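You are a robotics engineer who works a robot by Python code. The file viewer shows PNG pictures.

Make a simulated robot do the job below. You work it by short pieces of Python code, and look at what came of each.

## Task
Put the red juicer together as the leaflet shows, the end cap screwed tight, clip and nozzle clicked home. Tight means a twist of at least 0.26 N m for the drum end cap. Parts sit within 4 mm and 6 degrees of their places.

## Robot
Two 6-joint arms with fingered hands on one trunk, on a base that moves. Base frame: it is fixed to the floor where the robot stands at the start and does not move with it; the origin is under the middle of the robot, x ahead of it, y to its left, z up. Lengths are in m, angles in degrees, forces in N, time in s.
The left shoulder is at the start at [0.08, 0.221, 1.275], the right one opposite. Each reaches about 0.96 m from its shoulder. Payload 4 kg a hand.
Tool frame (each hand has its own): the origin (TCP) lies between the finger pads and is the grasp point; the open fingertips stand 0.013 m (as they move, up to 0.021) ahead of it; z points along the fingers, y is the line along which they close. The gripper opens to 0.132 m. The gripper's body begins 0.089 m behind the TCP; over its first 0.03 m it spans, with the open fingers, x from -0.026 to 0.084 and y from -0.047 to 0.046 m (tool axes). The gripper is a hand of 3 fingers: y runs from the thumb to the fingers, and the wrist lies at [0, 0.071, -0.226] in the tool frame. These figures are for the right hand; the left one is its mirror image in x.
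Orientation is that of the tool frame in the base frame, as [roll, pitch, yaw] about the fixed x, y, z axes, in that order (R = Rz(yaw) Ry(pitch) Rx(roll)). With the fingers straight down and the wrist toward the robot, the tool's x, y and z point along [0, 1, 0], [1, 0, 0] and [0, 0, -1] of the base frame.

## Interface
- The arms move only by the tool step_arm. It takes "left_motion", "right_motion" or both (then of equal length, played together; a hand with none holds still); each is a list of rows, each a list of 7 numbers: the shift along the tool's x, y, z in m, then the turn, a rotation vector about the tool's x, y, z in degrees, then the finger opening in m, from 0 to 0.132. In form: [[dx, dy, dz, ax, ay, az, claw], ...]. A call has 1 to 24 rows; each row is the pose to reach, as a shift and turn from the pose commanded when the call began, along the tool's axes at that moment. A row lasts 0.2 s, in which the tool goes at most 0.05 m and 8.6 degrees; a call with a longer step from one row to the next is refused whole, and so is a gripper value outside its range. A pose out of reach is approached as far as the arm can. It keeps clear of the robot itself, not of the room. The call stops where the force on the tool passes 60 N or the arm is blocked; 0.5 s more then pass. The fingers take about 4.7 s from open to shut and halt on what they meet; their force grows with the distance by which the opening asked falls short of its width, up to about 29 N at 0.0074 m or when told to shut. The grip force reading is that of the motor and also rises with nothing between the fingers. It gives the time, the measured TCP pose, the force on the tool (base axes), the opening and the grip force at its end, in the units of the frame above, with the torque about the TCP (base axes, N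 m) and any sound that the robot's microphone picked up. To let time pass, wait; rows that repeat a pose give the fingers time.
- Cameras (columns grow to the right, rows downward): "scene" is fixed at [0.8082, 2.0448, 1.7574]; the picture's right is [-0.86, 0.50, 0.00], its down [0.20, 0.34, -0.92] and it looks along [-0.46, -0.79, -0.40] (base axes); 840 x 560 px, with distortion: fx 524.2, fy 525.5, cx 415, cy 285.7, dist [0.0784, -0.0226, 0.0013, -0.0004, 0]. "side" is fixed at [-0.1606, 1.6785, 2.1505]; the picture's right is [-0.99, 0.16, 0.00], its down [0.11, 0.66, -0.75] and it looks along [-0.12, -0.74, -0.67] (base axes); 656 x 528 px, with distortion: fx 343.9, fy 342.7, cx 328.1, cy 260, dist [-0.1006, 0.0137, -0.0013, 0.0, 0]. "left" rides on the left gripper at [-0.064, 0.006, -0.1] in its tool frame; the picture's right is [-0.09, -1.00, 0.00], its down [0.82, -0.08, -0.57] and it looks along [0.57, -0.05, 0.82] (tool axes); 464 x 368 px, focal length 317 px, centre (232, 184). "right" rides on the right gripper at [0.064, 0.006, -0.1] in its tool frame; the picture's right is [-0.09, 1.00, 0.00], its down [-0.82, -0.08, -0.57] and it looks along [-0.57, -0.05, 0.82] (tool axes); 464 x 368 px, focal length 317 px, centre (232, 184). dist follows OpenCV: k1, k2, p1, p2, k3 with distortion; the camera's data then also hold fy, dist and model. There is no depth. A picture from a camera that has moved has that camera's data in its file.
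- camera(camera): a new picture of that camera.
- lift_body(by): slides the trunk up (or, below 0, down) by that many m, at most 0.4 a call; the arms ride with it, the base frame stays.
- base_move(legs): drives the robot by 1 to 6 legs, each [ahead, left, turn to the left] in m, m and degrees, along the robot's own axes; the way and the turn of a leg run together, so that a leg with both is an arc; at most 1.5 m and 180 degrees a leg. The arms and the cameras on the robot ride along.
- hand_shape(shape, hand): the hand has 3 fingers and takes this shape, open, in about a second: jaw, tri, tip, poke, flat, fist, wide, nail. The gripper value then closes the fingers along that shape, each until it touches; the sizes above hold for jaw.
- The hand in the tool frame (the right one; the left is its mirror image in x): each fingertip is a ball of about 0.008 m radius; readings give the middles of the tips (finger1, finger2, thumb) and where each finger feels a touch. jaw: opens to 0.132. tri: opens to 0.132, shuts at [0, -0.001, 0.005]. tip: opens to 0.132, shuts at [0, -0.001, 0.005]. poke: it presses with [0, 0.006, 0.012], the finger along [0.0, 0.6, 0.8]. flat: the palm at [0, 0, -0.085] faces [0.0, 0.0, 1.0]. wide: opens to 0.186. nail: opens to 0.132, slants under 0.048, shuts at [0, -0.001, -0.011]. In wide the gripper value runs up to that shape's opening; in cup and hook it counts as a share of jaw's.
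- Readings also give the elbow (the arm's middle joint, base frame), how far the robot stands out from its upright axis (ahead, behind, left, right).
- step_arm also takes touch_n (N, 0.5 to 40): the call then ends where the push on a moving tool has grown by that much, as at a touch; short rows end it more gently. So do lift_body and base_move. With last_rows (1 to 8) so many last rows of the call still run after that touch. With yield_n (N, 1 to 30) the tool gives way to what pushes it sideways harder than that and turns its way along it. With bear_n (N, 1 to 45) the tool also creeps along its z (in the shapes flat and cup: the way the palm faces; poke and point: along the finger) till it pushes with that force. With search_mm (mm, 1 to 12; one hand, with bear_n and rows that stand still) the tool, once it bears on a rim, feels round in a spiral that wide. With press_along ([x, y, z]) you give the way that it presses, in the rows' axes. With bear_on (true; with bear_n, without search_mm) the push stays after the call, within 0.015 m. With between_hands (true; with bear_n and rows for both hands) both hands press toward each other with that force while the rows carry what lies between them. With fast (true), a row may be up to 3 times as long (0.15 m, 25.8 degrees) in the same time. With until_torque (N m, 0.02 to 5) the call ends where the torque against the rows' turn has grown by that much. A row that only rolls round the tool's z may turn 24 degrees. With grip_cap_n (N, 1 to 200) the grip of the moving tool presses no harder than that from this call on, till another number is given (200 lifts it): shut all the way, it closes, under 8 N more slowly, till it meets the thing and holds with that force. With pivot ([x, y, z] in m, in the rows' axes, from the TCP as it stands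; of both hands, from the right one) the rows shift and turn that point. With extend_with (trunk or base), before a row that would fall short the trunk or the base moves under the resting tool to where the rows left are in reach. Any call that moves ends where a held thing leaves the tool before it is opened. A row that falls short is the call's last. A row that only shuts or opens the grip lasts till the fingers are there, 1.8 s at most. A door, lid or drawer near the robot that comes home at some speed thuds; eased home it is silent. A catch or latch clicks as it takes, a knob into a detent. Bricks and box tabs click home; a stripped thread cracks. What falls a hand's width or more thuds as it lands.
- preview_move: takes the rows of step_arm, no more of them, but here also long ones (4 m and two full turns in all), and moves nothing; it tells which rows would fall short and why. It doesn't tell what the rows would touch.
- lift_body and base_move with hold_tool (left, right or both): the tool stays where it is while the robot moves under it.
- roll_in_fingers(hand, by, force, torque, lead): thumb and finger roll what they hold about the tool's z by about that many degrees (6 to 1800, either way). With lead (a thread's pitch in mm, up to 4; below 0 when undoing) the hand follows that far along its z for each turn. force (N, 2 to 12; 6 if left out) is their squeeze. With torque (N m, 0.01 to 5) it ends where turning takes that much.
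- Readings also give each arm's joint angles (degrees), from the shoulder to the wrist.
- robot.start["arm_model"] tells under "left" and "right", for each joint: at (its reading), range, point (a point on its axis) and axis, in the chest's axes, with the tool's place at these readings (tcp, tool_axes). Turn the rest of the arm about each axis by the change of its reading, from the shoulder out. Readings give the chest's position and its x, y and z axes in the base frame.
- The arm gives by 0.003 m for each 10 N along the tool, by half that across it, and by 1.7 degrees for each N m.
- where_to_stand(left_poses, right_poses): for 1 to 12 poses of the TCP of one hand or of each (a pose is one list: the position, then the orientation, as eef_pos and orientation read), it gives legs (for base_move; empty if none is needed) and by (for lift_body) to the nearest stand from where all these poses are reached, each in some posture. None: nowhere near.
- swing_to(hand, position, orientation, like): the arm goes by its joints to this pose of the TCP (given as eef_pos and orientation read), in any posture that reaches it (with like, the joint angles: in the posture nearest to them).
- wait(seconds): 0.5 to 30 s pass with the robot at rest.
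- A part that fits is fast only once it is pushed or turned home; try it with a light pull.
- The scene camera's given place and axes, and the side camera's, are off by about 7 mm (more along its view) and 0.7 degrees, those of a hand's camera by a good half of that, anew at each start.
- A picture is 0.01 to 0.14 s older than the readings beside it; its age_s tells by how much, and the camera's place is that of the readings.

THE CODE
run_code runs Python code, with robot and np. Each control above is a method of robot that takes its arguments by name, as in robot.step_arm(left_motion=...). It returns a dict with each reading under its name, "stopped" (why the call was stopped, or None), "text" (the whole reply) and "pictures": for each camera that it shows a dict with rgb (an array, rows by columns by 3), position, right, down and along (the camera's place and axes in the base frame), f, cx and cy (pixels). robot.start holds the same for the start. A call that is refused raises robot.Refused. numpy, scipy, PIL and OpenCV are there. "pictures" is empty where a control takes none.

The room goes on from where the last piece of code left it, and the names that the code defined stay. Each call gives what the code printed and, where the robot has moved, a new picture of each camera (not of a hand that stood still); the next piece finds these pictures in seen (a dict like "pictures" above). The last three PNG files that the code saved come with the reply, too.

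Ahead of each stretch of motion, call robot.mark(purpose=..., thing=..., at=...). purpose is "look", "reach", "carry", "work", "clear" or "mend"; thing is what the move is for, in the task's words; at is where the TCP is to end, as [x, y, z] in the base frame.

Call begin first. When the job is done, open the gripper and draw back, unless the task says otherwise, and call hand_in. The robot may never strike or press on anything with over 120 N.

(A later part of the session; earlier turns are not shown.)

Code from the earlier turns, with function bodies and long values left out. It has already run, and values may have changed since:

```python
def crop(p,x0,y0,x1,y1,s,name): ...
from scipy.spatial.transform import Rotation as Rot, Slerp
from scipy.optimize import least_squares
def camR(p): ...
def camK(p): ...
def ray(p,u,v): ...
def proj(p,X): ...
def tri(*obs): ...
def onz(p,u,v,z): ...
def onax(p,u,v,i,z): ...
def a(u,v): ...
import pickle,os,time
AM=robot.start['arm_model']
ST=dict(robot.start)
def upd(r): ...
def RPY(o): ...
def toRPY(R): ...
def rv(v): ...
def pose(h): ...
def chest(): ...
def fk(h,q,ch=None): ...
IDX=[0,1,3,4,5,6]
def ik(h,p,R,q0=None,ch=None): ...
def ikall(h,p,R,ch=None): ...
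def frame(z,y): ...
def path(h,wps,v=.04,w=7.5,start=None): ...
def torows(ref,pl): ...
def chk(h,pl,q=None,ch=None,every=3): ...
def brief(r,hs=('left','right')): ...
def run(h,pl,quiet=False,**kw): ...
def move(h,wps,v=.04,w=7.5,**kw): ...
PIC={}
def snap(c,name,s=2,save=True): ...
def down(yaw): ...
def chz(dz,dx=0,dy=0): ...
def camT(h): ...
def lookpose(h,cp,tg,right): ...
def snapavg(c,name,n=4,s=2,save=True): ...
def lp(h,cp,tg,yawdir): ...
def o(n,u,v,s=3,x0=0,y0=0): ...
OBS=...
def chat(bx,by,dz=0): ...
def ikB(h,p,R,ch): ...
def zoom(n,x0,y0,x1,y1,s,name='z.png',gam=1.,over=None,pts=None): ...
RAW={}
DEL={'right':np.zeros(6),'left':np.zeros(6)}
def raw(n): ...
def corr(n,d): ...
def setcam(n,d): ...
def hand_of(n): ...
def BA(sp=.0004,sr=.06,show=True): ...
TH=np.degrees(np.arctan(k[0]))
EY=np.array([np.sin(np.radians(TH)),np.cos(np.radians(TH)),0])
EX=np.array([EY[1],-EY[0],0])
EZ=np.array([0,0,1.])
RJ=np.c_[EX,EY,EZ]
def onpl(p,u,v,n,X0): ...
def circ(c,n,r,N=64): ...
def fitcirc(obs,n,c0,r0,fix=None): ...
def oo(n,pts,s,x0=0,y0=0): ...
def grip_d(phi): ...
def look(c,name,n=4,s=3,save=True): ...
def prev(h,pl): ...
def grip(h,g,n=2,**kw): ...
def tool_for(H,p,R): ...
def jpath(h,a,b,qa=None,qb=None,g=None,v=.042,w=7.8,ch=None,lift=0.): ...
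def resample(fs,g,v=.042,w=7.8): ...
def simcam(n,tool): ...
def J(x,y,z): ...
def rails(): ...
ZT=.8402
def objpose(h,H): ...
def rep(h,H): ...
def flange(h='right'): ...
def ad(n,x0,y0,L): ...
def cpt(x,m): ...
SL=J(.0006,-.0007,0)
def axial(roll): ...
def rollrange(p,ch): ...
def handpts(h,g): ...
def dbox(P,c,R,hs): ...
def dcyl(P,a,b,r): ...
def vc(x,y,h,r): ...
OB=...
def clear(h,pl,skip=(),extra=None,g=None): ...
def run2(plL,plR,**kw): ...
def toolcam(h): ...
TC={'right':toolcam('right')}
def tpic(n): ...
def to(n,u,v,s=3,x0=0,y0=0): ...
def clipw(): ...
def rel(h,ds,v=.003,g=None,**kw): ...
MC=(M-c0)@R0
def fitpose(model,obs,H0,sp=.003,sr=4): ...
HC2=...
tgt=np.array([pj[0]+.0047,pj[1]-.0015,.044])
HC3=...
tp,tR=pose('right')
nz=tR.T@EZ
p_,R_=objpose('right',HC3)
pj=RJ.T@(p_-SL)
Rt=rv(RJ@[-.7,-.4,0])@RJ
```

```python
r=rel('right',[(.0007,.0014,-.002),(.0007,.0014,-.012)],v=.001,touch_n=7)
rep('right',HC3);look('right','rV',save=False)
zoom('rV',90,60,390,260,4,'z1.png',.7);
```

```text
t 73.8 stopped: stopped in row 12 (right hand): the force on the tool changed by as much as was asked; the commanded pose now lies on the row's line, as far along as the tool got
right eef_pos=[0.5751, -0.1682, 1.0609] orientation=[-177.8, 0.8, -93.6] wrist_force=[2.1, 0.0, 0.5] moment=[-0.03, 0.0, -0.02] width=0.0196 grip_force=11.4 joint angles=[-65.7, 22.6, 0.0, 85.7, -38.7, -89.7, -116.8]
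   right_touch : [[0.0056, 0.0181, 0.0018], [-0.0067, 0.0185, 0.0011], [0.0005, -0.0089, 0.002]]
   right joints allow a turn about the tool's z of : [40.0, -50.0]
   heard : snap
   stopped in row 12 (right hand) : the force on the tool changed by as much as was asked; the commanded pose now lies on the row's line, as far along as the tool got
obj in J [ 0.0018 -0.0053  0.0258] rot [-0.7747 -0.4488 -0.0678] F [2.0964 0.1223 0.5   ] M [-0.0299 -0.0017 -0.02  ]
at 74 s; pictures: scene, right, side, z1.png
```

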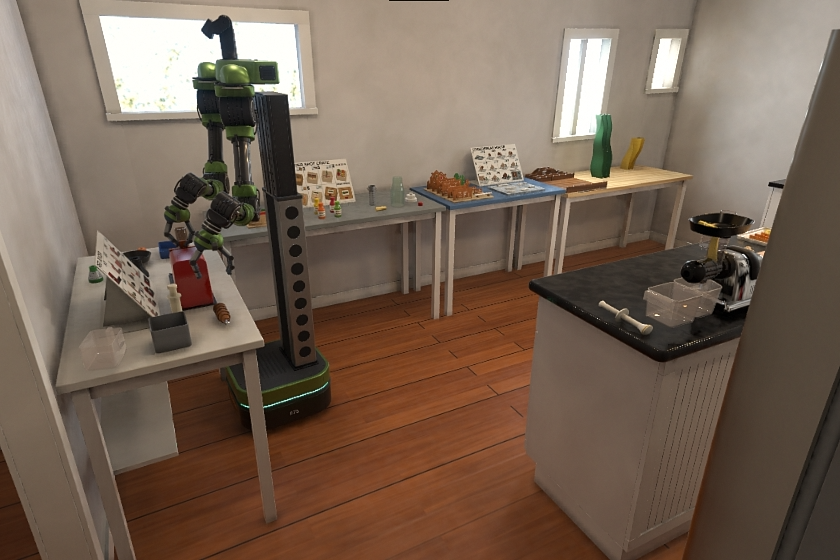

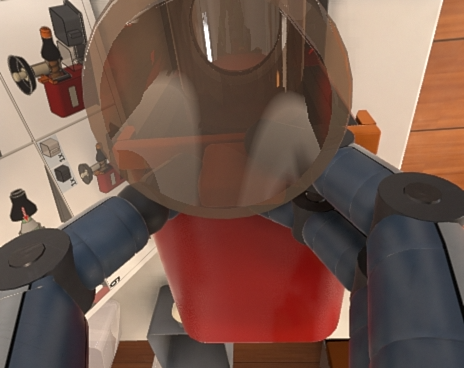

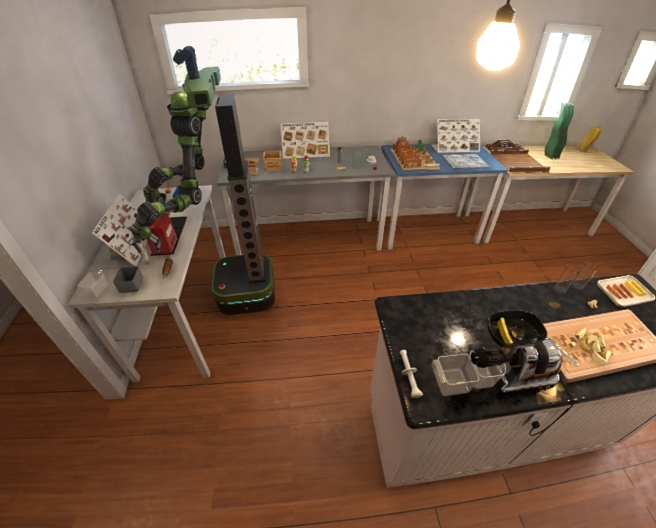

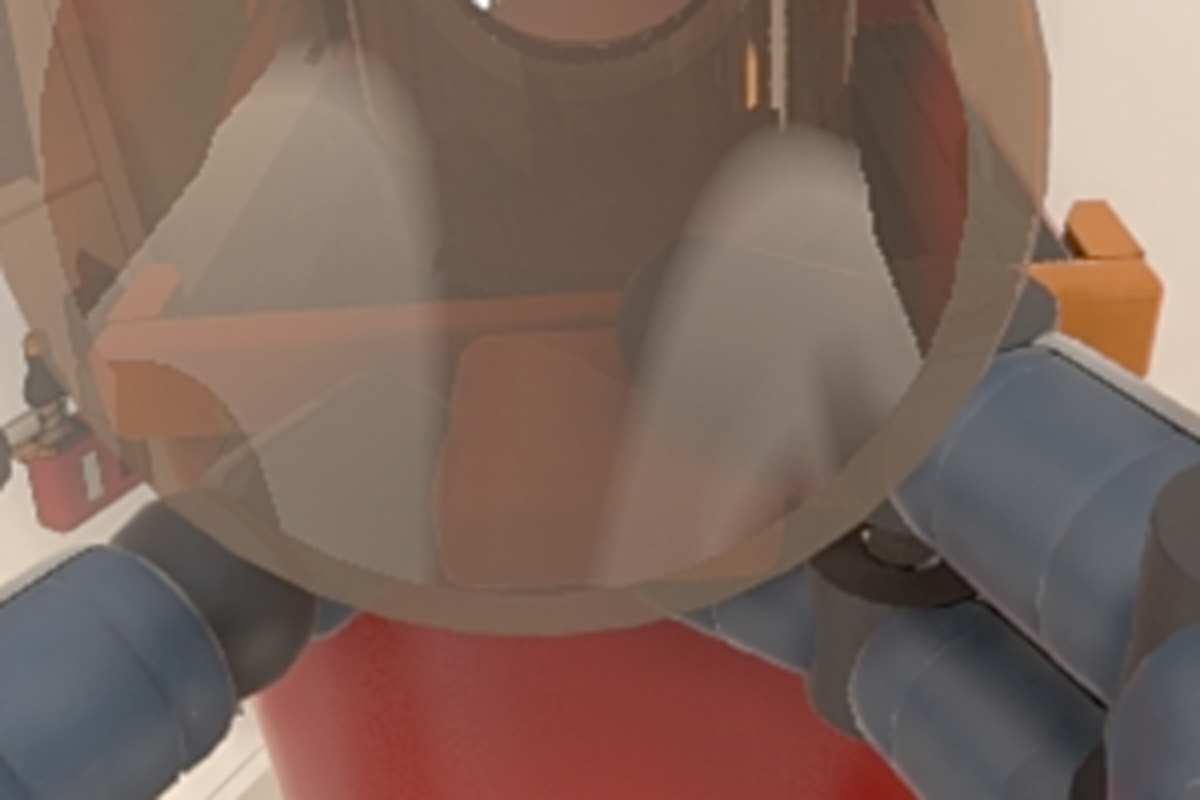

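```python
r=rel('right',[(0,0,.004)],v=.001,touch_n=3)
rep('right',HC3)
```

```text
t 75.1 stopped: stopped in row 4 (right hand): the force on the tool changed by as much as was asked; the commanded pose now lies on the row's line, as far along as the tool got
right eef_pos=[0.5749, -0.1683, 1.0611] orientation=[-177.7, 0.8, -93.6] wrist_force=[3.6, 1.0, -0.1] moment=[0.01, -0.01, 0.0] width=0.0191 grip_force=11.4 joint angles=[-65.8, 22.6, 0.0, 85.7, -38.8, -89.7, -116.7]
   right_touch : [[0.0057, 0.0179, 0.0024], [-0.0061, 0.0182, 0.0015], [0.0002, -0.0083, 0.0023]]
   right joints allow a turn about the tool's z of : [40.0, -50.0]
   stopped in row 4 (right hand) : the force on the tool changed by as much as was asked; the commanded pose now lies on the row's line, as far along as the tool got
obj in J [ 0.0016 -0.0054  0.026 ] rot [-0.7751 -0.5488 -0.0699] F [ 3.5356  1.208  -0.1   ] M [ 0.0106 -0.0094  0.    ]
at 75 s; pictures: scene, side
```

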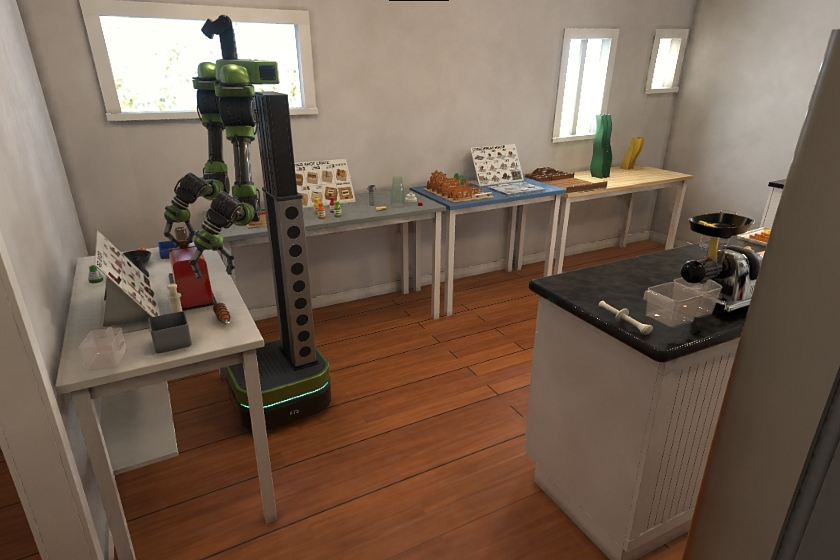

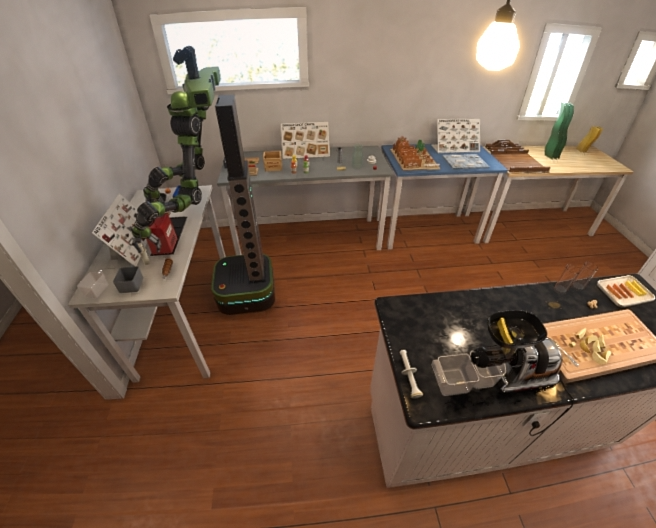

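```python
tp,tR=pose('right')
robot.mark(purpose='clear',thing='clip',at=(tp+.1*EZ).tolist())
grip('right',.045,1,grip_cap_n=200)
move('right',[(tp+.1*EZ,tR)],v=.025)
look('right','rW',save=False)
zoom('rW',100,0,364,200,5,'z1.png',.7,over=rails())
za=ZT+.0225
for k,(u,v) in dict(tip=(646,150),pinL=(622,205),pinR=(669,205),cone0L=(616,210),cone0R=(672,212),cone1L=(588,345),cone1R=(690,340),fl1=(598,255),fr1=(695,298),fl2=(574,325),fr2=(704,370),fl3=(569,397),fr3=(698,435),fl4=(569,460),fr4=(692,492),colL=(566,545),colR=(689,545),hex=(626,597)).items(): print(k,onz(*o('lB',u,v),za))
print('plate corners',RJ.T@(onz(*o('lB',611,683),.843)-SL),RJ.T@(onz(*o('lB',922,708),.843)-SL))
print('tip by right',tri(o('lB',646,150),o('rQ',874,768)))
zoom('lB',170,35,255,215,7,'z2.png',.7);
```

```text
t 76.5 stopped: None
right eef_pos=[0.5747, -0.1683, 1.0612] orientation=[-177.8, 0.8, -93.6] wrist_force=[0.5, 0.0, 0.3] moment=[0.01, 0.0, -0.03] width=0.0456 grip_force=0.1 joint angles=[-65.8, 22.6, 0.0, 85.8, -38.7, -89.8, -116.8]
   left_mean force : [-0.16, 0.03, -0.06]
   right_mean force : [2.24, 0.05, -0.4]
   right joints allow a turn about the tool's z of : [40.0, -50.0]
[[0.0116, 0.0305, 0.0054], [-0.0118, 0.0308, 0.0059], [-0.0003, -0.0312, 0.0043]]
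t 77.9 stopped: None
right eef_pos=[0.5747, -0.1717, 1.1614] orientation=[-177.7, 0.8, -93.5] wrist_force=[0.8, -0.3, 0.4] moment=[0.02, 0.01, -0.02] width=0.0451 grip_force=0.1 joint angles=[-65.7, 27.5, 0.0, 95.8, -39.6, -101.3, -126.3]
   right joints allow a turn about the tool's z of : [20.0, -50.0]
tip [0.5165 0.2193 0.8627]
pinL [0.5096 0.203  0.8627]
pinR [0.524  0.2038 0.8627]
cone0L [0.5077 0.2014 0.8627]
cone0R [0.525  0.2018 0.8627]
cone1L [0.4987 0.1569 0.8627]
cone1R [0.5326 0.1606 0.8627]
fl1 [0.5022 0.1872 0.8627]
fr1 [0.5335 0.175  0.8627]
fl2 [0.4942 0.1637 0.8627]
fr2 [0.5379 0.1501 0.8627]
fl3 [0.492  0.1375 0.8627]
fr3 [0.5373 0.1253 0.8627]
fl4 [0.4915 0.1126 0.8627]
fr4 [0.5364 0.1016 0.8627]
colL [0.4895 0.0754 0.8627]
colR [0.5365 0.0779 0.8627]
hex [0.5128 0.0515 0.8627]
plate corners [-0.0722  0.1444 -0.1528] [ 0.0718  0.1451 -0.1528]
tip by right (array([0.5164, 0.2205, 0.8685]), [0.0003, 0.0003])
at 78 s; pictures: scene, right, side, z1.png, z2.png
```

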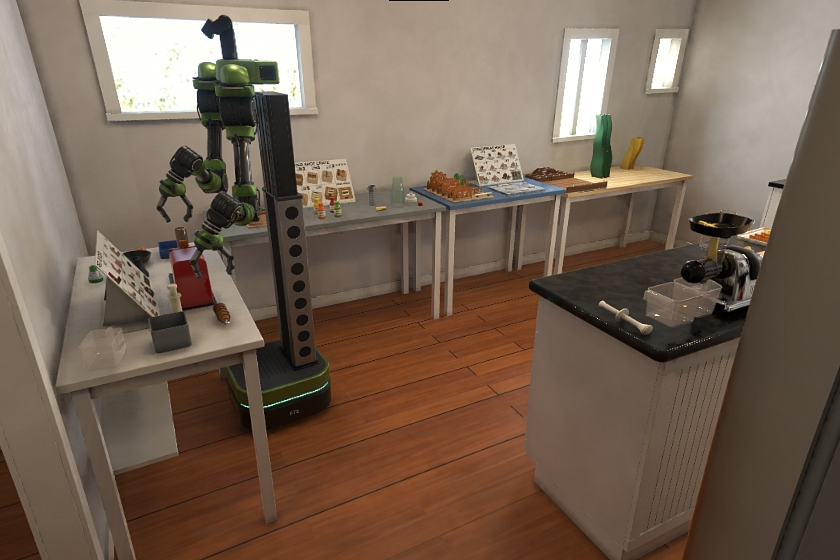

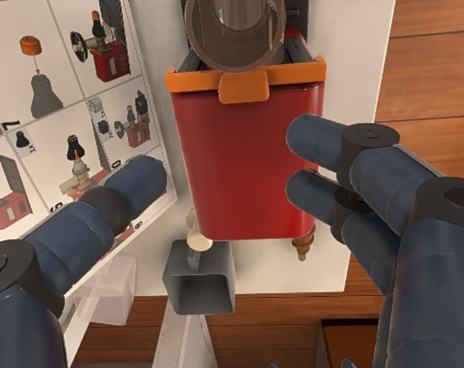

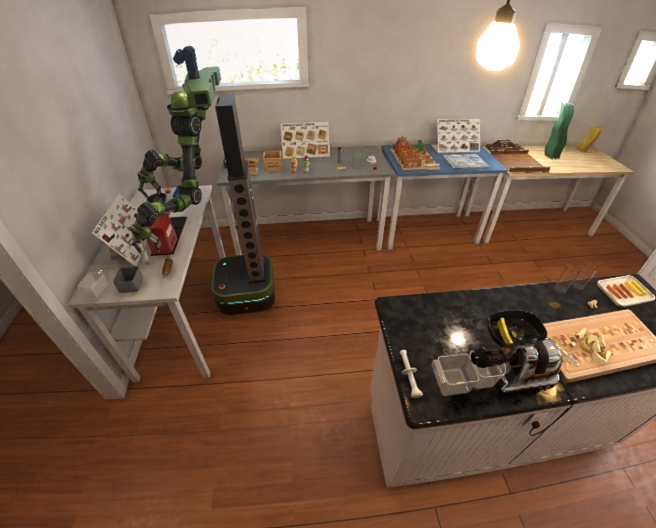

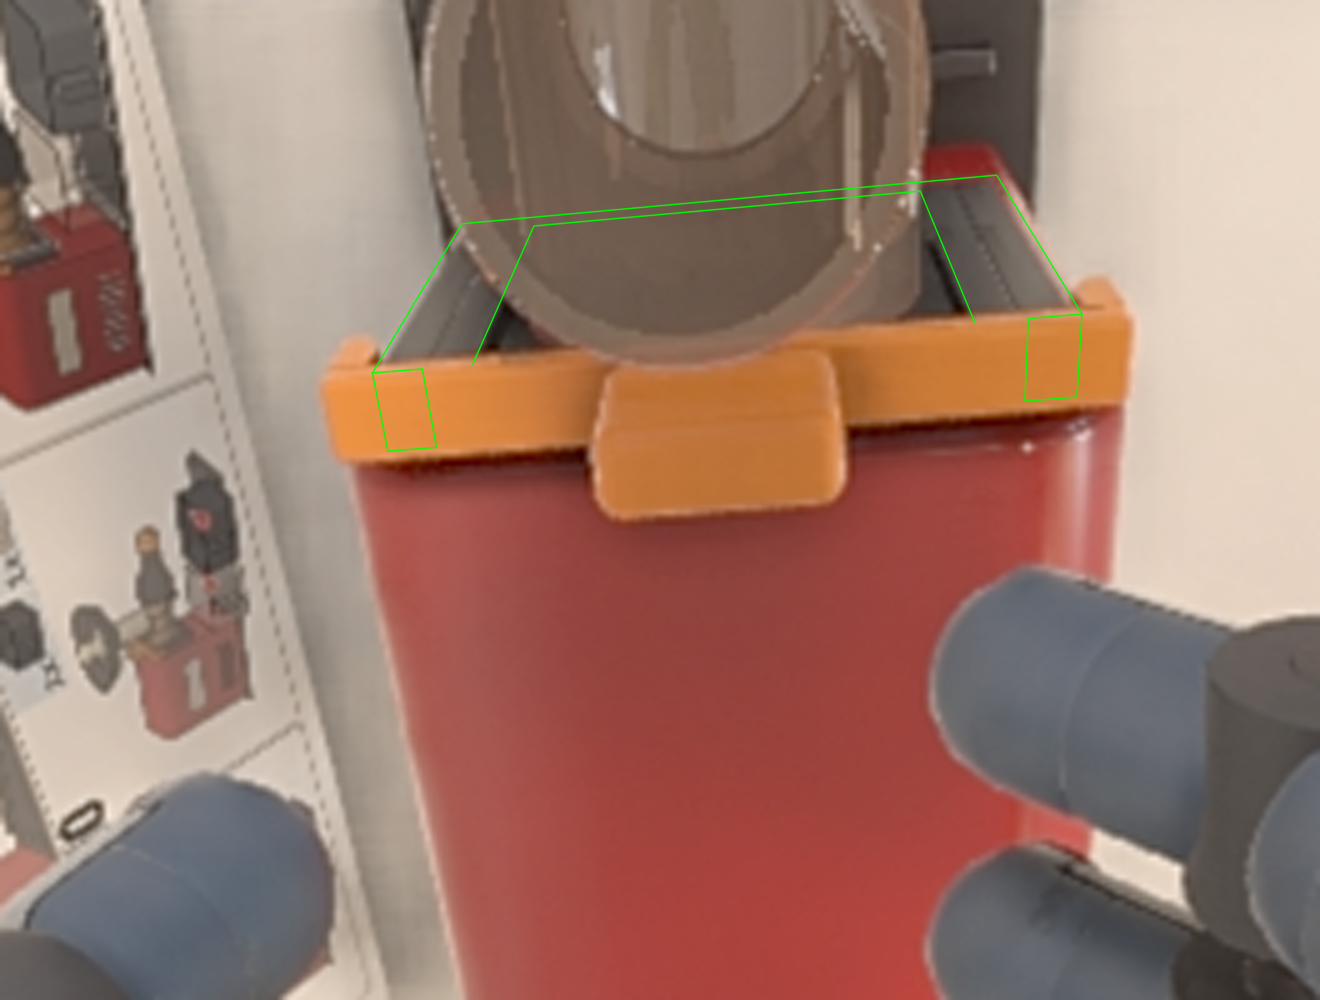

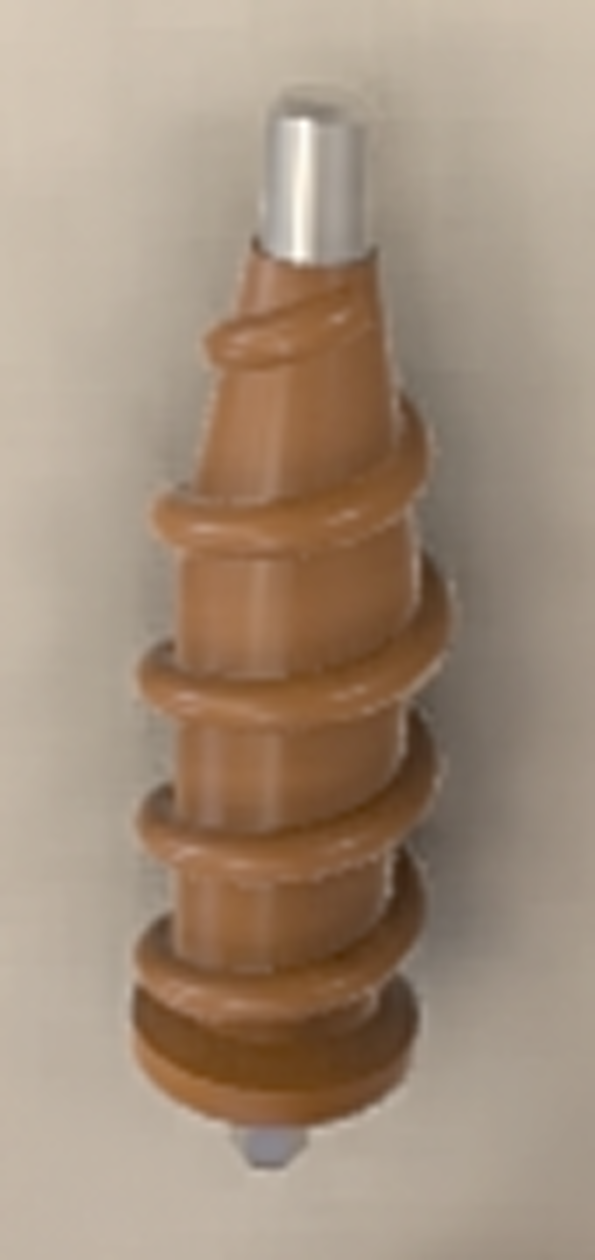

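```python
AP=np.array([.5148,.138,ZT+.0225+.004]);Ra=down(268.3)
Rl=rv(-60*EY)@down(90-TH)
augx=np.array([(x,0,.004,.023) for x in(-.02,0,.02,.05)]+[(.08,0,.004,.007),(-.075,0,.004,.008),(-.045,0,.004,.015)])
qa=ik('left',AP+.08*EZ,Ra)[0];qb=ik('left',J(0,-.215,0),Rl,[-52,-29,0,121,-15,-78,50])[0];print(qa,qb)
def qpath(h,qs,g,v=.042,w=7.8,ch=None):
    from scipy.interpolate import CubicSpline
    cs=CubicSpline(np.linspace(0,1,len(qs)),np.array(qs,float),bc_type='natural')
    return resample([fk(h,cs(t),ch)[:2] for t in np.linspace(0,1,400)],g,v,w)
for qm in([5,-25,0,130,10,-92,75],[5,-30,0,125,10,-92,75],[0,-20,0,135,10,-85,80]):
    pl=qpath('left',[qa,qm,qb],0);clear('left',pl,extra=augx,g=.044)
    print(np.array([p for p,R,g in pl[::3]]).round(2).tolist())
Ro=down(275);Po=np.array([.68,-.42,1.16]);print(ikB('right',Po,Ro,chest()))
```

```text
[ 64.3086  -1.175    0.      98.2427  36.4413 -80.4697 113.1805] [-55.7626 -27.2818   0.     119.6773 -15.9325 -80.3722  53.4586]
left 24 rows; clearance {'body': (-0.068, 8), 'drum': (-0.044, 19), 'chute': (-0.039, 17), 'pusher': (0.027, 6)}
[[0.53, 0.12, 0.95], [0.55, 0.05, 0.96], [0.56, -0.01, 0.98], [0.56, -0.07, 1.0], [0.57, -0.12, 1.02], [0.57, -0.18, 1.03], [0.58, -0.25, 1.02], [0.57, -0.32, 1.01]]
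left 25 rows; clearance {'body': (-0.071, 5), 'drum': (-0.038, 18), 'chute': (-0.023, 19), 'pusher': (0.041, 1)}
[[0.52, 0.11, 0.94], [0.53, 0.03, 0.94], [0.52, -0.04, 0.94], [0.51, -0.09, 0.95], [0.5, -0.12, 0.96], [0.51, -0.16, 0.97], [0.54, -0.21, 0.98], [0.56, -0.28, 0.99], [0.56, -0.38, 1.0]]
left 24 rows; clearance {'body': (-0.045, 7), 'drum': (-0.011, 20), 'chute': (-0.012, 17), 'pusher': (0.019, 3)}
[[0.53, 0.12, 0.96], [0.58, 0.07, 0.99], [0.62, 0.0, 1.03], [0.64, -0.07, 1.07], [0.64, -0.15, 1.1], [0.64, -0.22, 1.09], [0.62, -0.29, 1.07], [0.58, -0.35, 1.03]]
[[-33, 12, 0, 121, -18, -95, -160]]
at 78 s; pictures: none, as the robot has not moved
```

```python
from scipy.interpolate import CubicSpline
def plan(h,qa,qb,g,gw=None,extra=None,init=None,nv=2,marg=.03,skip=(),ch=None,v=.042,w=7.8):
    ch=ch or chest();qa=np.array(qa,float);qb=np.array(qb,float);rg=np.array(AM[h]['range'])
    H=handpts(h,gw if gw is not None else max(g,.03))
    if extra is not None: H=np.vstack([H,extra])
    ts=np.linspace(0,1,25);mg=marg*np.minimum(1,np.minimum(ts,1-ts)*6)
    def qs(x):
        Q=np.zeros((nv,7));Q[:,IDX]=x.reshape(nv,6);return np.vstack([qa,Q,qb])
    def f(x):
        Q=CubicSpline(np.linspace(0,1,nv+2),qs(x),bc_type='natural')(ts);F=[fk(h,q,ch) for q in Q]
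        Pw=np.array([H[:,:3]@R.T+p for p,R,_ in F]);flat=Pw.reshape(-1,3)
        d=np.min([fo(flat) for k,fo in OB.items() if k not in skip],0).reshape(len(ts),-1)-H[:,3]
        pen=np.maximum(mg[:,None]-d,0).ravel()*1500
        lim=(np.maximum(Q-(rg[:,1]-4),0)+np.maximum(rg[:,0]+np.array([4,4,4,12,4,4,4])-Q,0))[1:-1][:,IDX].ravel()*3
        return np.r_[pen,lim,np.diff(Q,axis=0).ravel(),np.diff([p for p,_,_ in F],axis=0).ravel()*200]
    x0=np.array(init if init is not None else [qa+(qb-qa)*(i+1)/(nv+1) for i in range(nv)],float)[:,IDX].ravel()
    s=least_squares(f,x0,max_nfev=25)
    pl=qpath(h,qs(s.x),g,v,w,ch);clear(h,pl,skip,extra,gw);print(qs(s.x).round(0))
    print(np.array([p for p,R,g in pl[::3]]).round(2).tolist());return pl
t0=time.time()
qa=ik('left',AP+.05*EZ,Ra)[0]
plA=plan('left',qa,qb,0,.044,augx,init=[[40,-10,0,135,25,-90,95],[-20,-20,0,140,0,-85,70]]);print(time.time()-t0)
```

```text
left 24 rows; clearance {'body': (0.029, 10), 'drum': (0.014, 21), 'chute': (0.044, 20), 'pusher': (0.036, 3)}
[[ 64.  -1.   0.  93.  37. -76. 110.]
 [ 27.  -8.   0. 125.   7. -86.  84.]
 [-18. -15.   0. 129.  -8. -84.  65.]
 [-56. -27.   0. 120. -16. -80.  53.]]
[[0.52, 0.14, 0.93], [0.56, 0.13, 0.99], [0.6, 0.1, 1.05], [0.65, 0.04, 1.11], [0.69, -0.06, 1.14], [0.71, -0.17, 1.13], [0.68, -0.28, 1.1], [0.61, -0.36, 1.04]]
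1.5427358150482178
at 78 s; pictures: none, as the robot has not moved
```

```python
print(onz(*o('rB',160,665),ZT),onz(*o('rB',757,948),ZT))
W0=onz(*o('rB',160,665),ZT);OB['wall']=lambda P:(W0-P)@EX+.005
OB['clip']=lambda P:dbox(P,J(0,-.006,.05),RJ,[.054,.006,.025])
Rs=down(250);Ps=np.array([.893,-.514,.99])
qbR=ik('right',Ps,Rs,[-17,40,0,50,-30,-60,-130])[0];print(qbR,ikB('right',[.893,-.514,.9],Rs,chest()))
plR=plan('right',ik('right',*pose('right'))[0],qbR,.045,marg=.035,nv=1)
plL=path('left',[(AP+.07*EZ,Ra,.064)],v=.012)
robot.mark(purpose='reach',thing='auger',at=AP.tolist())
```

```text
[ 0.975  -0.5629  0.8402] [ 0.9973 -0.1516  0.8402]
[ -15.3256   30.3178    0.       61.8974  -25.1944  -60.4089 -138.4012] [[-15, 36, 0, 37, -33, -43, -127]]
right 13 rows; clearance {'chute': (0.03, 1), 'leaf': (0.033, 6), 'wall': (0.014, 12)}
[[ -66.   28.    0.   95.  -39. -101. -126.]
 [ -38.   33.    0.   77.  -38.  -99. -139.]
 [ -15.   30.    0.   62.  -25.  -60. -138.]]
[[0.61, -0.2, 1.16], [0.69, -0.28, 1.14], [0.76, -0.37, 1.11], [0.83, -0.44, 1.06], [0.89, -0.51, 0.99]]
at 78 s; pictures: none, as the robot has not moved
```

```python
Rs=down(225);Ps=np.array([.875,-.53,1.0])
qbR=ik('right',Ps,Rs,[-17,40,0,50,-30,-60,-130])[0];print(qbR,[ikB('right',[.893,-.514,.9],Rs,chz(d)) for d in(0,-.05,-.1)])
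plR=plan('right',ik('right',*pose('right'))[0],qbR,.045,marg=.04,nv=1,v=.035)
n=len(plR);plL=path('left',[(AP+.07*EZ,Ra,.064)],v=np.linalg.norm(AP+.07*EZ-pose('left')[0])/n*1.001)
r=run2(plL,plR)
look('left','lC');look('right','rX')
```

```text
[ -16.3199   30.4401    0.       63.3657  -35.5907  -75.142  -115.1303] [[[-17, 49, 0, 12, -47, -50, -90]], [[-17, 37, 0, 43, -39, -65, -106]], [[-17, 35, 0, 56, -36, -73, -112]]]
right 15 rows; clearance {'chute': (0.028, 1), 'leaf': (0.039, 7), 'wall': (0.045, 14)}
[[ -66.   28.    0.   95.  -39. -101. -126.]
 [ -37.   28.    0.   85.  -40.  -96. -124.]
 [ -16.   30.    0.   63.  -36.  -75. -115.]]
[[0.6, -0.19, 1.16], [0.68, -0.26, 1.14], [0.74, -0.33, 1.12], [0.8, -0.41, 1.09], [0.85, -0.48, 1.04]]
t 81.5 stopped: None
left eef_pos=[0.5137, 0.1386, 0.9371] orientation=[-179.9, 0.0, -91.7] wrist_force=[-0.4, 0.0, 0.1] moment=[-0.01, -0.01, -0.01] width=0.0629 grip_force=0.0 joint angles=[64.9, -1.2, 0.0, 96.6, 36.9, -79.4, 111.7]
right eef_pos=[0.8754, -0.5299, 0.9983] orientation=[180.0, 0.1, -135.2] wrist_force=[-0.9, -0.3, 1.0] moment=[0.02, -0.01, 0.02] width=0.0451 grip_force=0.1 joint angles=[-16.5, 29.9, 0.0, 64.2, -35.6, -75.4, -114.9]
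   left joints allow a turn about the tool's z of : [60.0, -50.0]
   right joints allow a turn about the tool's z of : [70.0, -50.0]
at 82 s; pictures: scene, right, left, side, lC.png, rX.png
```

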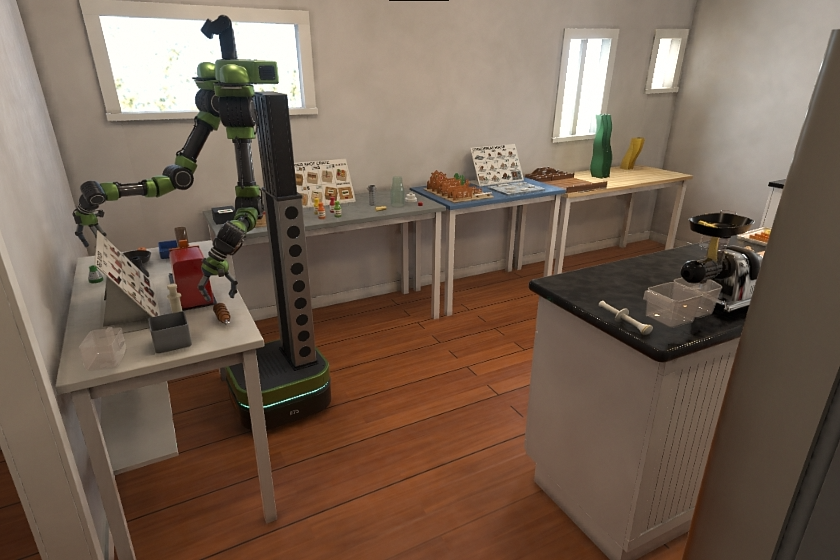

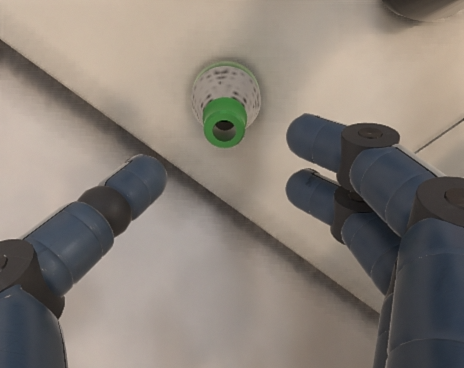

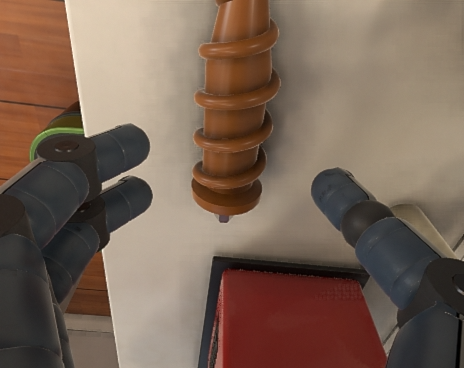

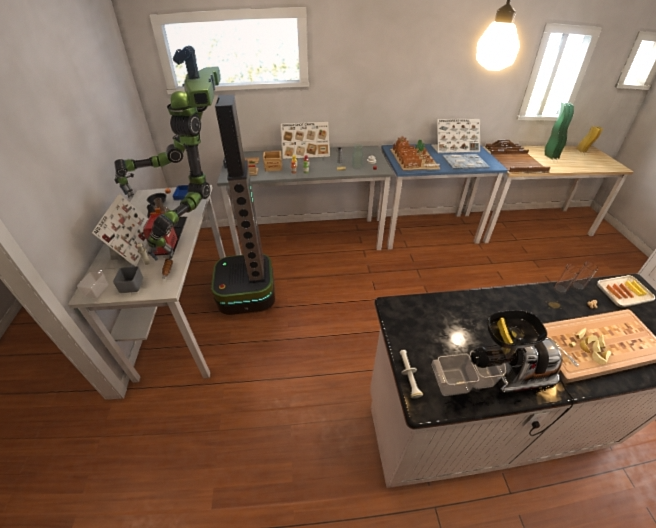

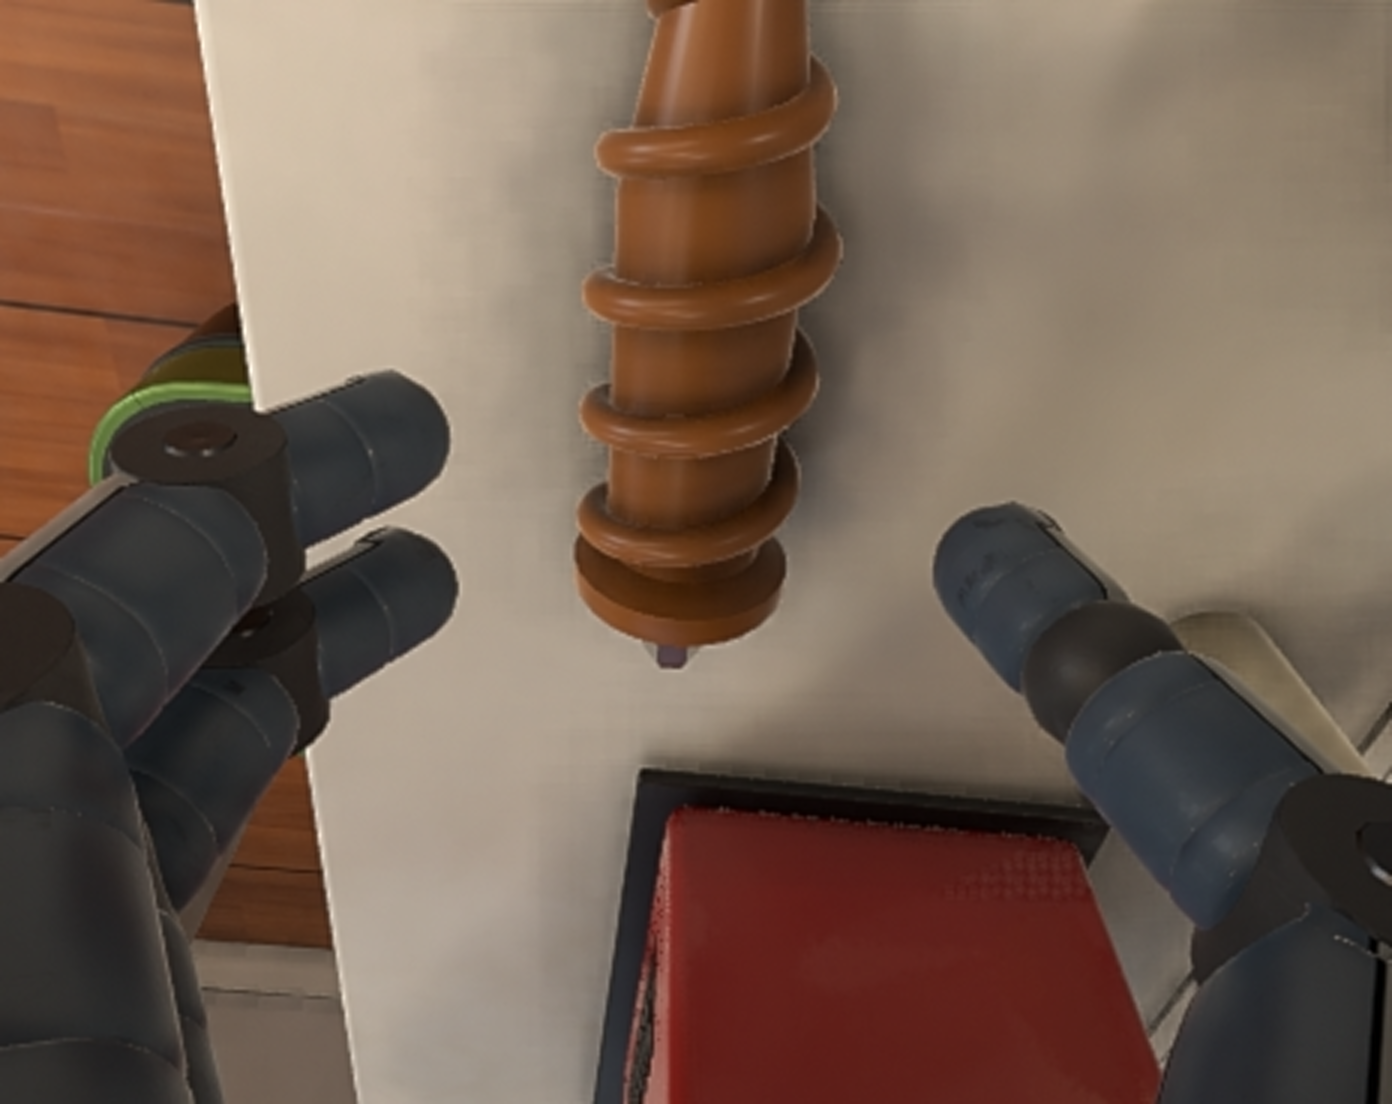

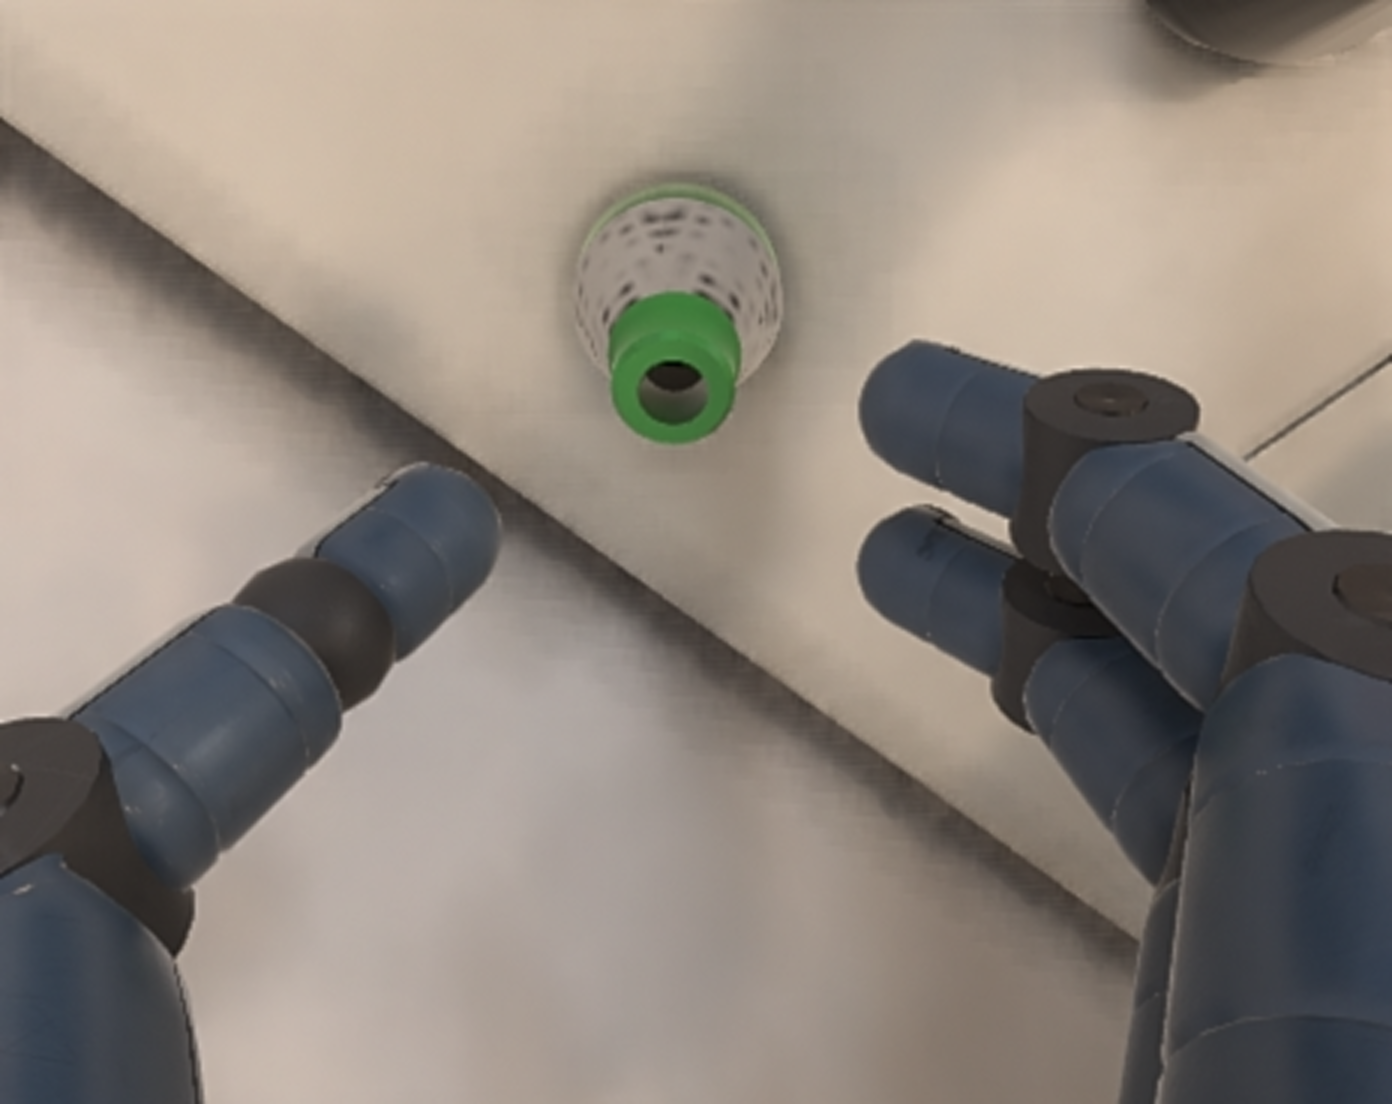

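```python
OBS['plateNL']=[('lB',611,683),('lC',639,771),('rG',779,135,7,15,60),('rL',433,627)]
OBS['g23']=[('lB',1122,1037),('r1',706,436),('rA',823,708)]
OBS['gb2']=[('r1',764,277),('rA',862,544),('rQ',389,228)]
OBS['g23']+=[('rQ',221,296)]
OBS['hex']=[('lB',626,604),('lC',671,668)]
OBS['pushtop']=[('lB',1060,870),('rQ',570,716)]
OBS['scrtop']+=[('rX',673,393),('rN',871,989)]
PT=BA(.0007,.12,show=False)
for k in('plateNL','g23','hex','pushtop','scrtop'):print(k,PT[k])
TC['left']=toolcam('left');TC['right']=toolcam('right');print(TC['left']['position'],TC['right']['position'])
print(ST['left_fingertips']);print((proj(TC['left'],np.array(ST['left_fingertips']))+.5)*3-.5)
for k,(u,v) in dict(fl2=(595,153),fr2=(842,245),fl3=(583,295),fr3=(818,378),fl4=(579,412),fr4=(800,480),colL=(574,565),colR=(786,568)).items(): print(k,onz(*o('lC',u,v),za))
```

```text
right [ 0.0028 -0.0024  0.0033 -0.0646 -0.0201 -0.24  ] [0.0008 0.0007 0.0008 0.1143 0.1115 0.0892]
left [ 0.001  -0.0022 -0.0004  0.2454  0.0899 -0.3021] [0.0014 0.002  0.0018 0.2276 0.2128 0.258 ]
rms px 0.2887301633511208
plateNL [ 0.5078 -0.0032  0.8463]
g23 [ 0.7506 -0.1337  0.9272]
hex [0.5144 0.0635 0.8759]
pushtop [0.6543 0.0476 0.9767]
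scrtop [ 0.8941 -0.5148  0.9079]
[-0.066   0.0043 -0.0977] [ 0.0637  0.009  -0.0952]
[[-0.0115, 0.0388, 0.0056], [0.0122, 0.0386, 0.0044], [-0.0002, -0.0404, 0.004]]
[[367.5119 409.3276]
 [383.8678 574.704 ]
 [992.5628 549.3613]]
fl2 [0.4954 0.1673 0.8627]
fr2 [0.5399 0.1548 0.8627]
fl3 [0.4934 0.1423 0.8627]
fr3 [0.5392 0.1289 0.8627]
fl4 [0.4926 0.1182 0.8627]
fr4 [0.5387 0.1057 0.8627]
colL [0.4915 0.0805 0.8627]
colR [0.5386 0.083  0.8627]
at 82 s; pictures: none, as the robot has not moved
```

```python
from scipy.ndimage import map_coordinates,gaussian_filter1d
def snapedge(im,uv,n,w=3.):
    t=np.arange(-w-1,w+1.01,.1);n=np.array(n,float);n/=np.linalg.norm(n);tg=np.array([-n[1],n[0]]);pr=0
    for s in(-.7,0,.7):
        P_=np.array(uv)+s*tg+t[:,None]*n
        pr=pr+np.stack([map_coordinates(im[...,c].astype(float),[P_[:,1],P_[:,0]],order=1,mode='nearest') for c in range(3)],1)
    g=np.linalg.norm(gaussian_filter1d(pr/3,6,axis=0,order=1),axis=1)*10;g[np.abs(t)>w]=0;i=g.argmax()
    return np.array(uv)+t[i]*n,g[i]
def arc(n,c,r,a0,a1,k=7):
    c=(np.array(c)+.5)/3-.5;out=[]
    for a_ in np.radians(np.linspace(a0,a1,k)):
        d=np.array([np.cos(a_),np.sin(a_)]);out.append(snapedge(PIC[n]['rgb'],c+r/3*d,d)[0])
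    return out
def tips(h,w): 
    sx=1 if h=='right' else -1
    return np.array([[sx*.012,w/2+.0078,.0052],[-sx*.012,w/2+.0078,.0052],[0,-w/2-.0090,.0040]])
print(ST['right_fingertips'])
FT={'left':(tips('left',.0629),[arc('lC',(384,438),66,-40,65),arc('lC',(400,589),58,-40,60),arc('lC',(998,570),64,150,250)]),
'right':(tips('right',.0451),[arc('rX',(925,410),66,115,220),arc('rX',(915,569),58,120,220),arc('rX',(438,529),64,-70,30)])}
def rawT(h):
    cs=[];Rs=[]
    for n in PIC:
        if n[0]==h[0] and 'tool' in PIC[n] and n in RAW:
            c,R=RAW[n];tp,tR=PIC[n]['tool'];cs.append(tR.T@(c-tp));Rs.append(tR.T@R)
    return np.mean(cs,0),Rot.from_matrix(Rs).mean().as_matrix()
def tipres(h,d,T=None):
    c,R=T or rawT(h);c=c+R@d[:3];R=R@rv(d[3:]);out=[]
    for X,pts in zip(*FT[h]):
        for u,v in pts:
            r=R@[(u-232)/317.4,(v-184)/317.4,1];r/=np.linalg.norm(r);out.append(np.linalg.norm(np.cross(X-c,r)))
    return np.array(out)
for h in FT:
    print(h,rawT(h)[0]);print((tipres(h,DEL[h])*1000).round(1).reshape(3,-1))
    T=rawT(h);s=least_squares(lambda x:(tipres(h,np.r_[x[:3],DEL[h][3:]],T)-x[3])*1000,np.r_[DEL[h][:3],.008],x_scale=.001);print(s.x,s.fun.std())
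```

```text
[[0.0116, 0.0305, 0.0054], [-0.0118, 0.0308, 0.0059], [-0.0003, -0.0312, 0.0043]]
left [-0.0639  0.0051 -0.0986]
[[ 8.3  9.4 10.4 11.1 11.7 11.8 12. ]
 [ 8.4  9.3 10.1 10.5 11.  11.  11.1]
 [ 9.3  8.7  7.8  7.1  6.4  6.   5.8]]
[-0.0001 -0.0049 -0.0031  0.0082] 0.2234425161055217
right [ 0.0639  0.0062 -0.0992]
[[8.  7.7 7.6 7.4 7.3 7.2 7.1]
 [7.2 7.1 7.2 7.3 7.4 7.6 7.7]
 [9.3 9.4 9.5 9.7 9.8 9.5 9.3]]
[ 0.0016 -0.002   0.0007  0.0081] 0.15851993962607758
at 82 s; pictures: none, as the robot has not moved
```

```python
def BA(sp=.0007,sr=.12,show=False):
    names=sorted({x[0] for v in OBS.values() for x in v});keys=list(OBS)
    X0=np.array([tri(*[o(*x) for x in OBS[k]])[0] for k in keys])
    ob=[(names.index(x[0]),i,o(*x)[1:]) for i,k in enumerate(keys) for x in OBS[k]]
    ci=np.array([x[0] for x in ob]);pi=np.array([x[1] for x in ob]);uv=np.array([x[2] for x in ob])
    N=len(names);T={h:rawT(h) for h in FT}
    def un(x): return {'right':x[:6],'left':x[6:12]},x[12:12+6*N].reshape(N,6),x[12+6*N:].reshape(-1,3)
    s0=np.array([.003]*3+[.3]*3);s1=np.array([sp]*3+[sr]*3)
    def f(x):
        d,e,X=un(x);cams=[corr(n,d[hand_of(n)]+e[i]) for i,n in enumerate(names)]
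        C=np.array([c for c,R in cams]);RR=np.array([R for c,R in cams]);v=np.einsum('nji,nj->ni',RR[ci],X[pi]-C[ci])
        r=(317.4*v[:,:2]/v[:,2:]+[232,184]-uv)/.5
        return np.r_[r.ravel(),d['right']/s0,d['left']/s0,(e/s1).ravel(),np.concatenate([(tipres(h,d[h],T[h])-.0081)/.0008 for h in FT])]
    s=least_squares(f,np.r_[DEL['right'],DEL['left'],np.zeros(6*N),X0.ravel()],x_scale='jac',max_nfev=15)
    d,e,X=un(s.x);DEL.update(d)
    for n in PIC:
        if n[0] in 'rl': setcam(n,d[hand_of(n)]+(e[names.index(n)] if n in names else 0))
    res=s.fun[:2*len(ob)].reshape(-1,2)*.5;print(d,'rms px',res.std(),'max',np.abs(res).max(),keys[pi[np.abs(res).max(1).argmax()]])
    for h in FT: TC[h]=toolcam(h)
    return dict(zip(keys,X))
PT=BA()
for k in('plateNL','g23','hex','pushtop','scrtop','flFR','stand','leafBR'):print(k,PT[k])
for k in('botoutN','inbotN','railNtop','railFout'):print(k,RJ.T@(PT[k]-SL))
for n,L in(('lC',[(595,153),(842,245),(583,295),(818,378),(579,412),(800,480),(574,565),(786,568)]),('lB',[(574,325),(704,370),(569,397),(698,435),(569,460),(692,492),(566,545),(689,545),(646,150)])):
    print(np.array([onz(*o(n,u,v),za+.001)[:2] for u,v in L]).round(4).tolist())
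```

```text
{'right': array([ 0.0016, -0.002 ,  0.0024, -0.0091,  0.094 , -0.2568]), 'left': array([-0.0004, -0.005 , -0.0033,  0.193 ,  0.1802, -0.1571])} rms px 0.29605297674664033 max 0.9673363791114866 captop
plateNL [ 0.5069 -0.0018  0.8452]
g23 [ 0.7508 -0.1337  0.9274]
hex [0.5135 0.0653 0.8747]
pushtop [0.6545 0.0483 0.9761]
scrtop [ 0.8946 -0.5153  0.908 ]
flFR [ 0.5733 -0.5312  0.8433]
stand [ 0.8822 -0.3526  0.8432]
leafBR [ 0.6931 -0.3401  0.8425]
botoutN [-0.0483 -0.0102 -0.0494]
inbotN [-0.0344 -0.0104 -0.0415]
railNtop [-0.0485 -0.0115  0.039 ]
railFout [ 0.0476 -0.0115  0.0409]
[[0.4946, 0.1711], [0.539, 0.1585], [0.4925, 0.1461], [0.5383, 0.1326], [0.4917, 0.122], [0.5378, 0.1094], [0.4905, 0.0843], [0.5376, 0.0867]]
[[0.4943, 0.1716], [0.5378, 0.1584], [0.4922, 0.1457], [0.5373, 0.1337], [0.4918, 0.121], [0.5365, 0.1103], [0.4901, 0.0841], [0.5367, 0.0868], [0.5162, 0.2269]]
at 82 s; pictures: none, as the robot has not moved
```

```python
AP=np.array([.5150,.146,.8635+.0045]);Ra=down(268.7)
move('left',[(AP+.03*EZ,Ra,.06),(AP,Ra,.06,.012)],v=.02)
look('left','lD0',2,save=False)
grip('left',0.,2)
look('left','lD')
```

```text
t 83.1 stopped: None
left eef_pos=[0.5156, 0.1463, 0.8674] orientation=[179.8, -0.2, -91.2] wrist_force=[0.3, 0.6, -0.5] moment=[0.01, 0.02, 0.01] width=0.0601 grip_force=0.0 joint angles=[65.0, 1.2, 0.0, 82.4, 38.8, -69.9, 104.5]
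   left joints allow a turn about the tool's z of : [90.0, -50.0]
t 84.7 stopped: None
left eef_pos=[0.5155, 0.1459, 0.867] orientation=[179.8, -0.2, -91.2] wrist_force=[0.2, 0.5, 0.6] moment=[0.0, -0.01, 0.01] width=0.0415 grip_force=29.3 joint angles=[65.0, 1.1, 0.0, 82.4, 38.8, -69.8, 104.5]
   left_mean force : [-0.17, -0.06, -0.04]
   left_touch : [[-0.0122, 0.0242, 0.0053], [0.0122, 0.0239, 0.0049], [-0.0007, -0.0217, 0.0024]]
   right_mean force : [0.11, -0.1, -0.02]
   left joints allow a turn about the tool's z of : [90.0, -50.0]
[[-0.0116, 0.0292, 0.005], [0.0121, 0.029, 0.0038], [0.0003, -0.0271, 0.0027]]
at 85 s; pictures: scene, left, side, lD.png
```

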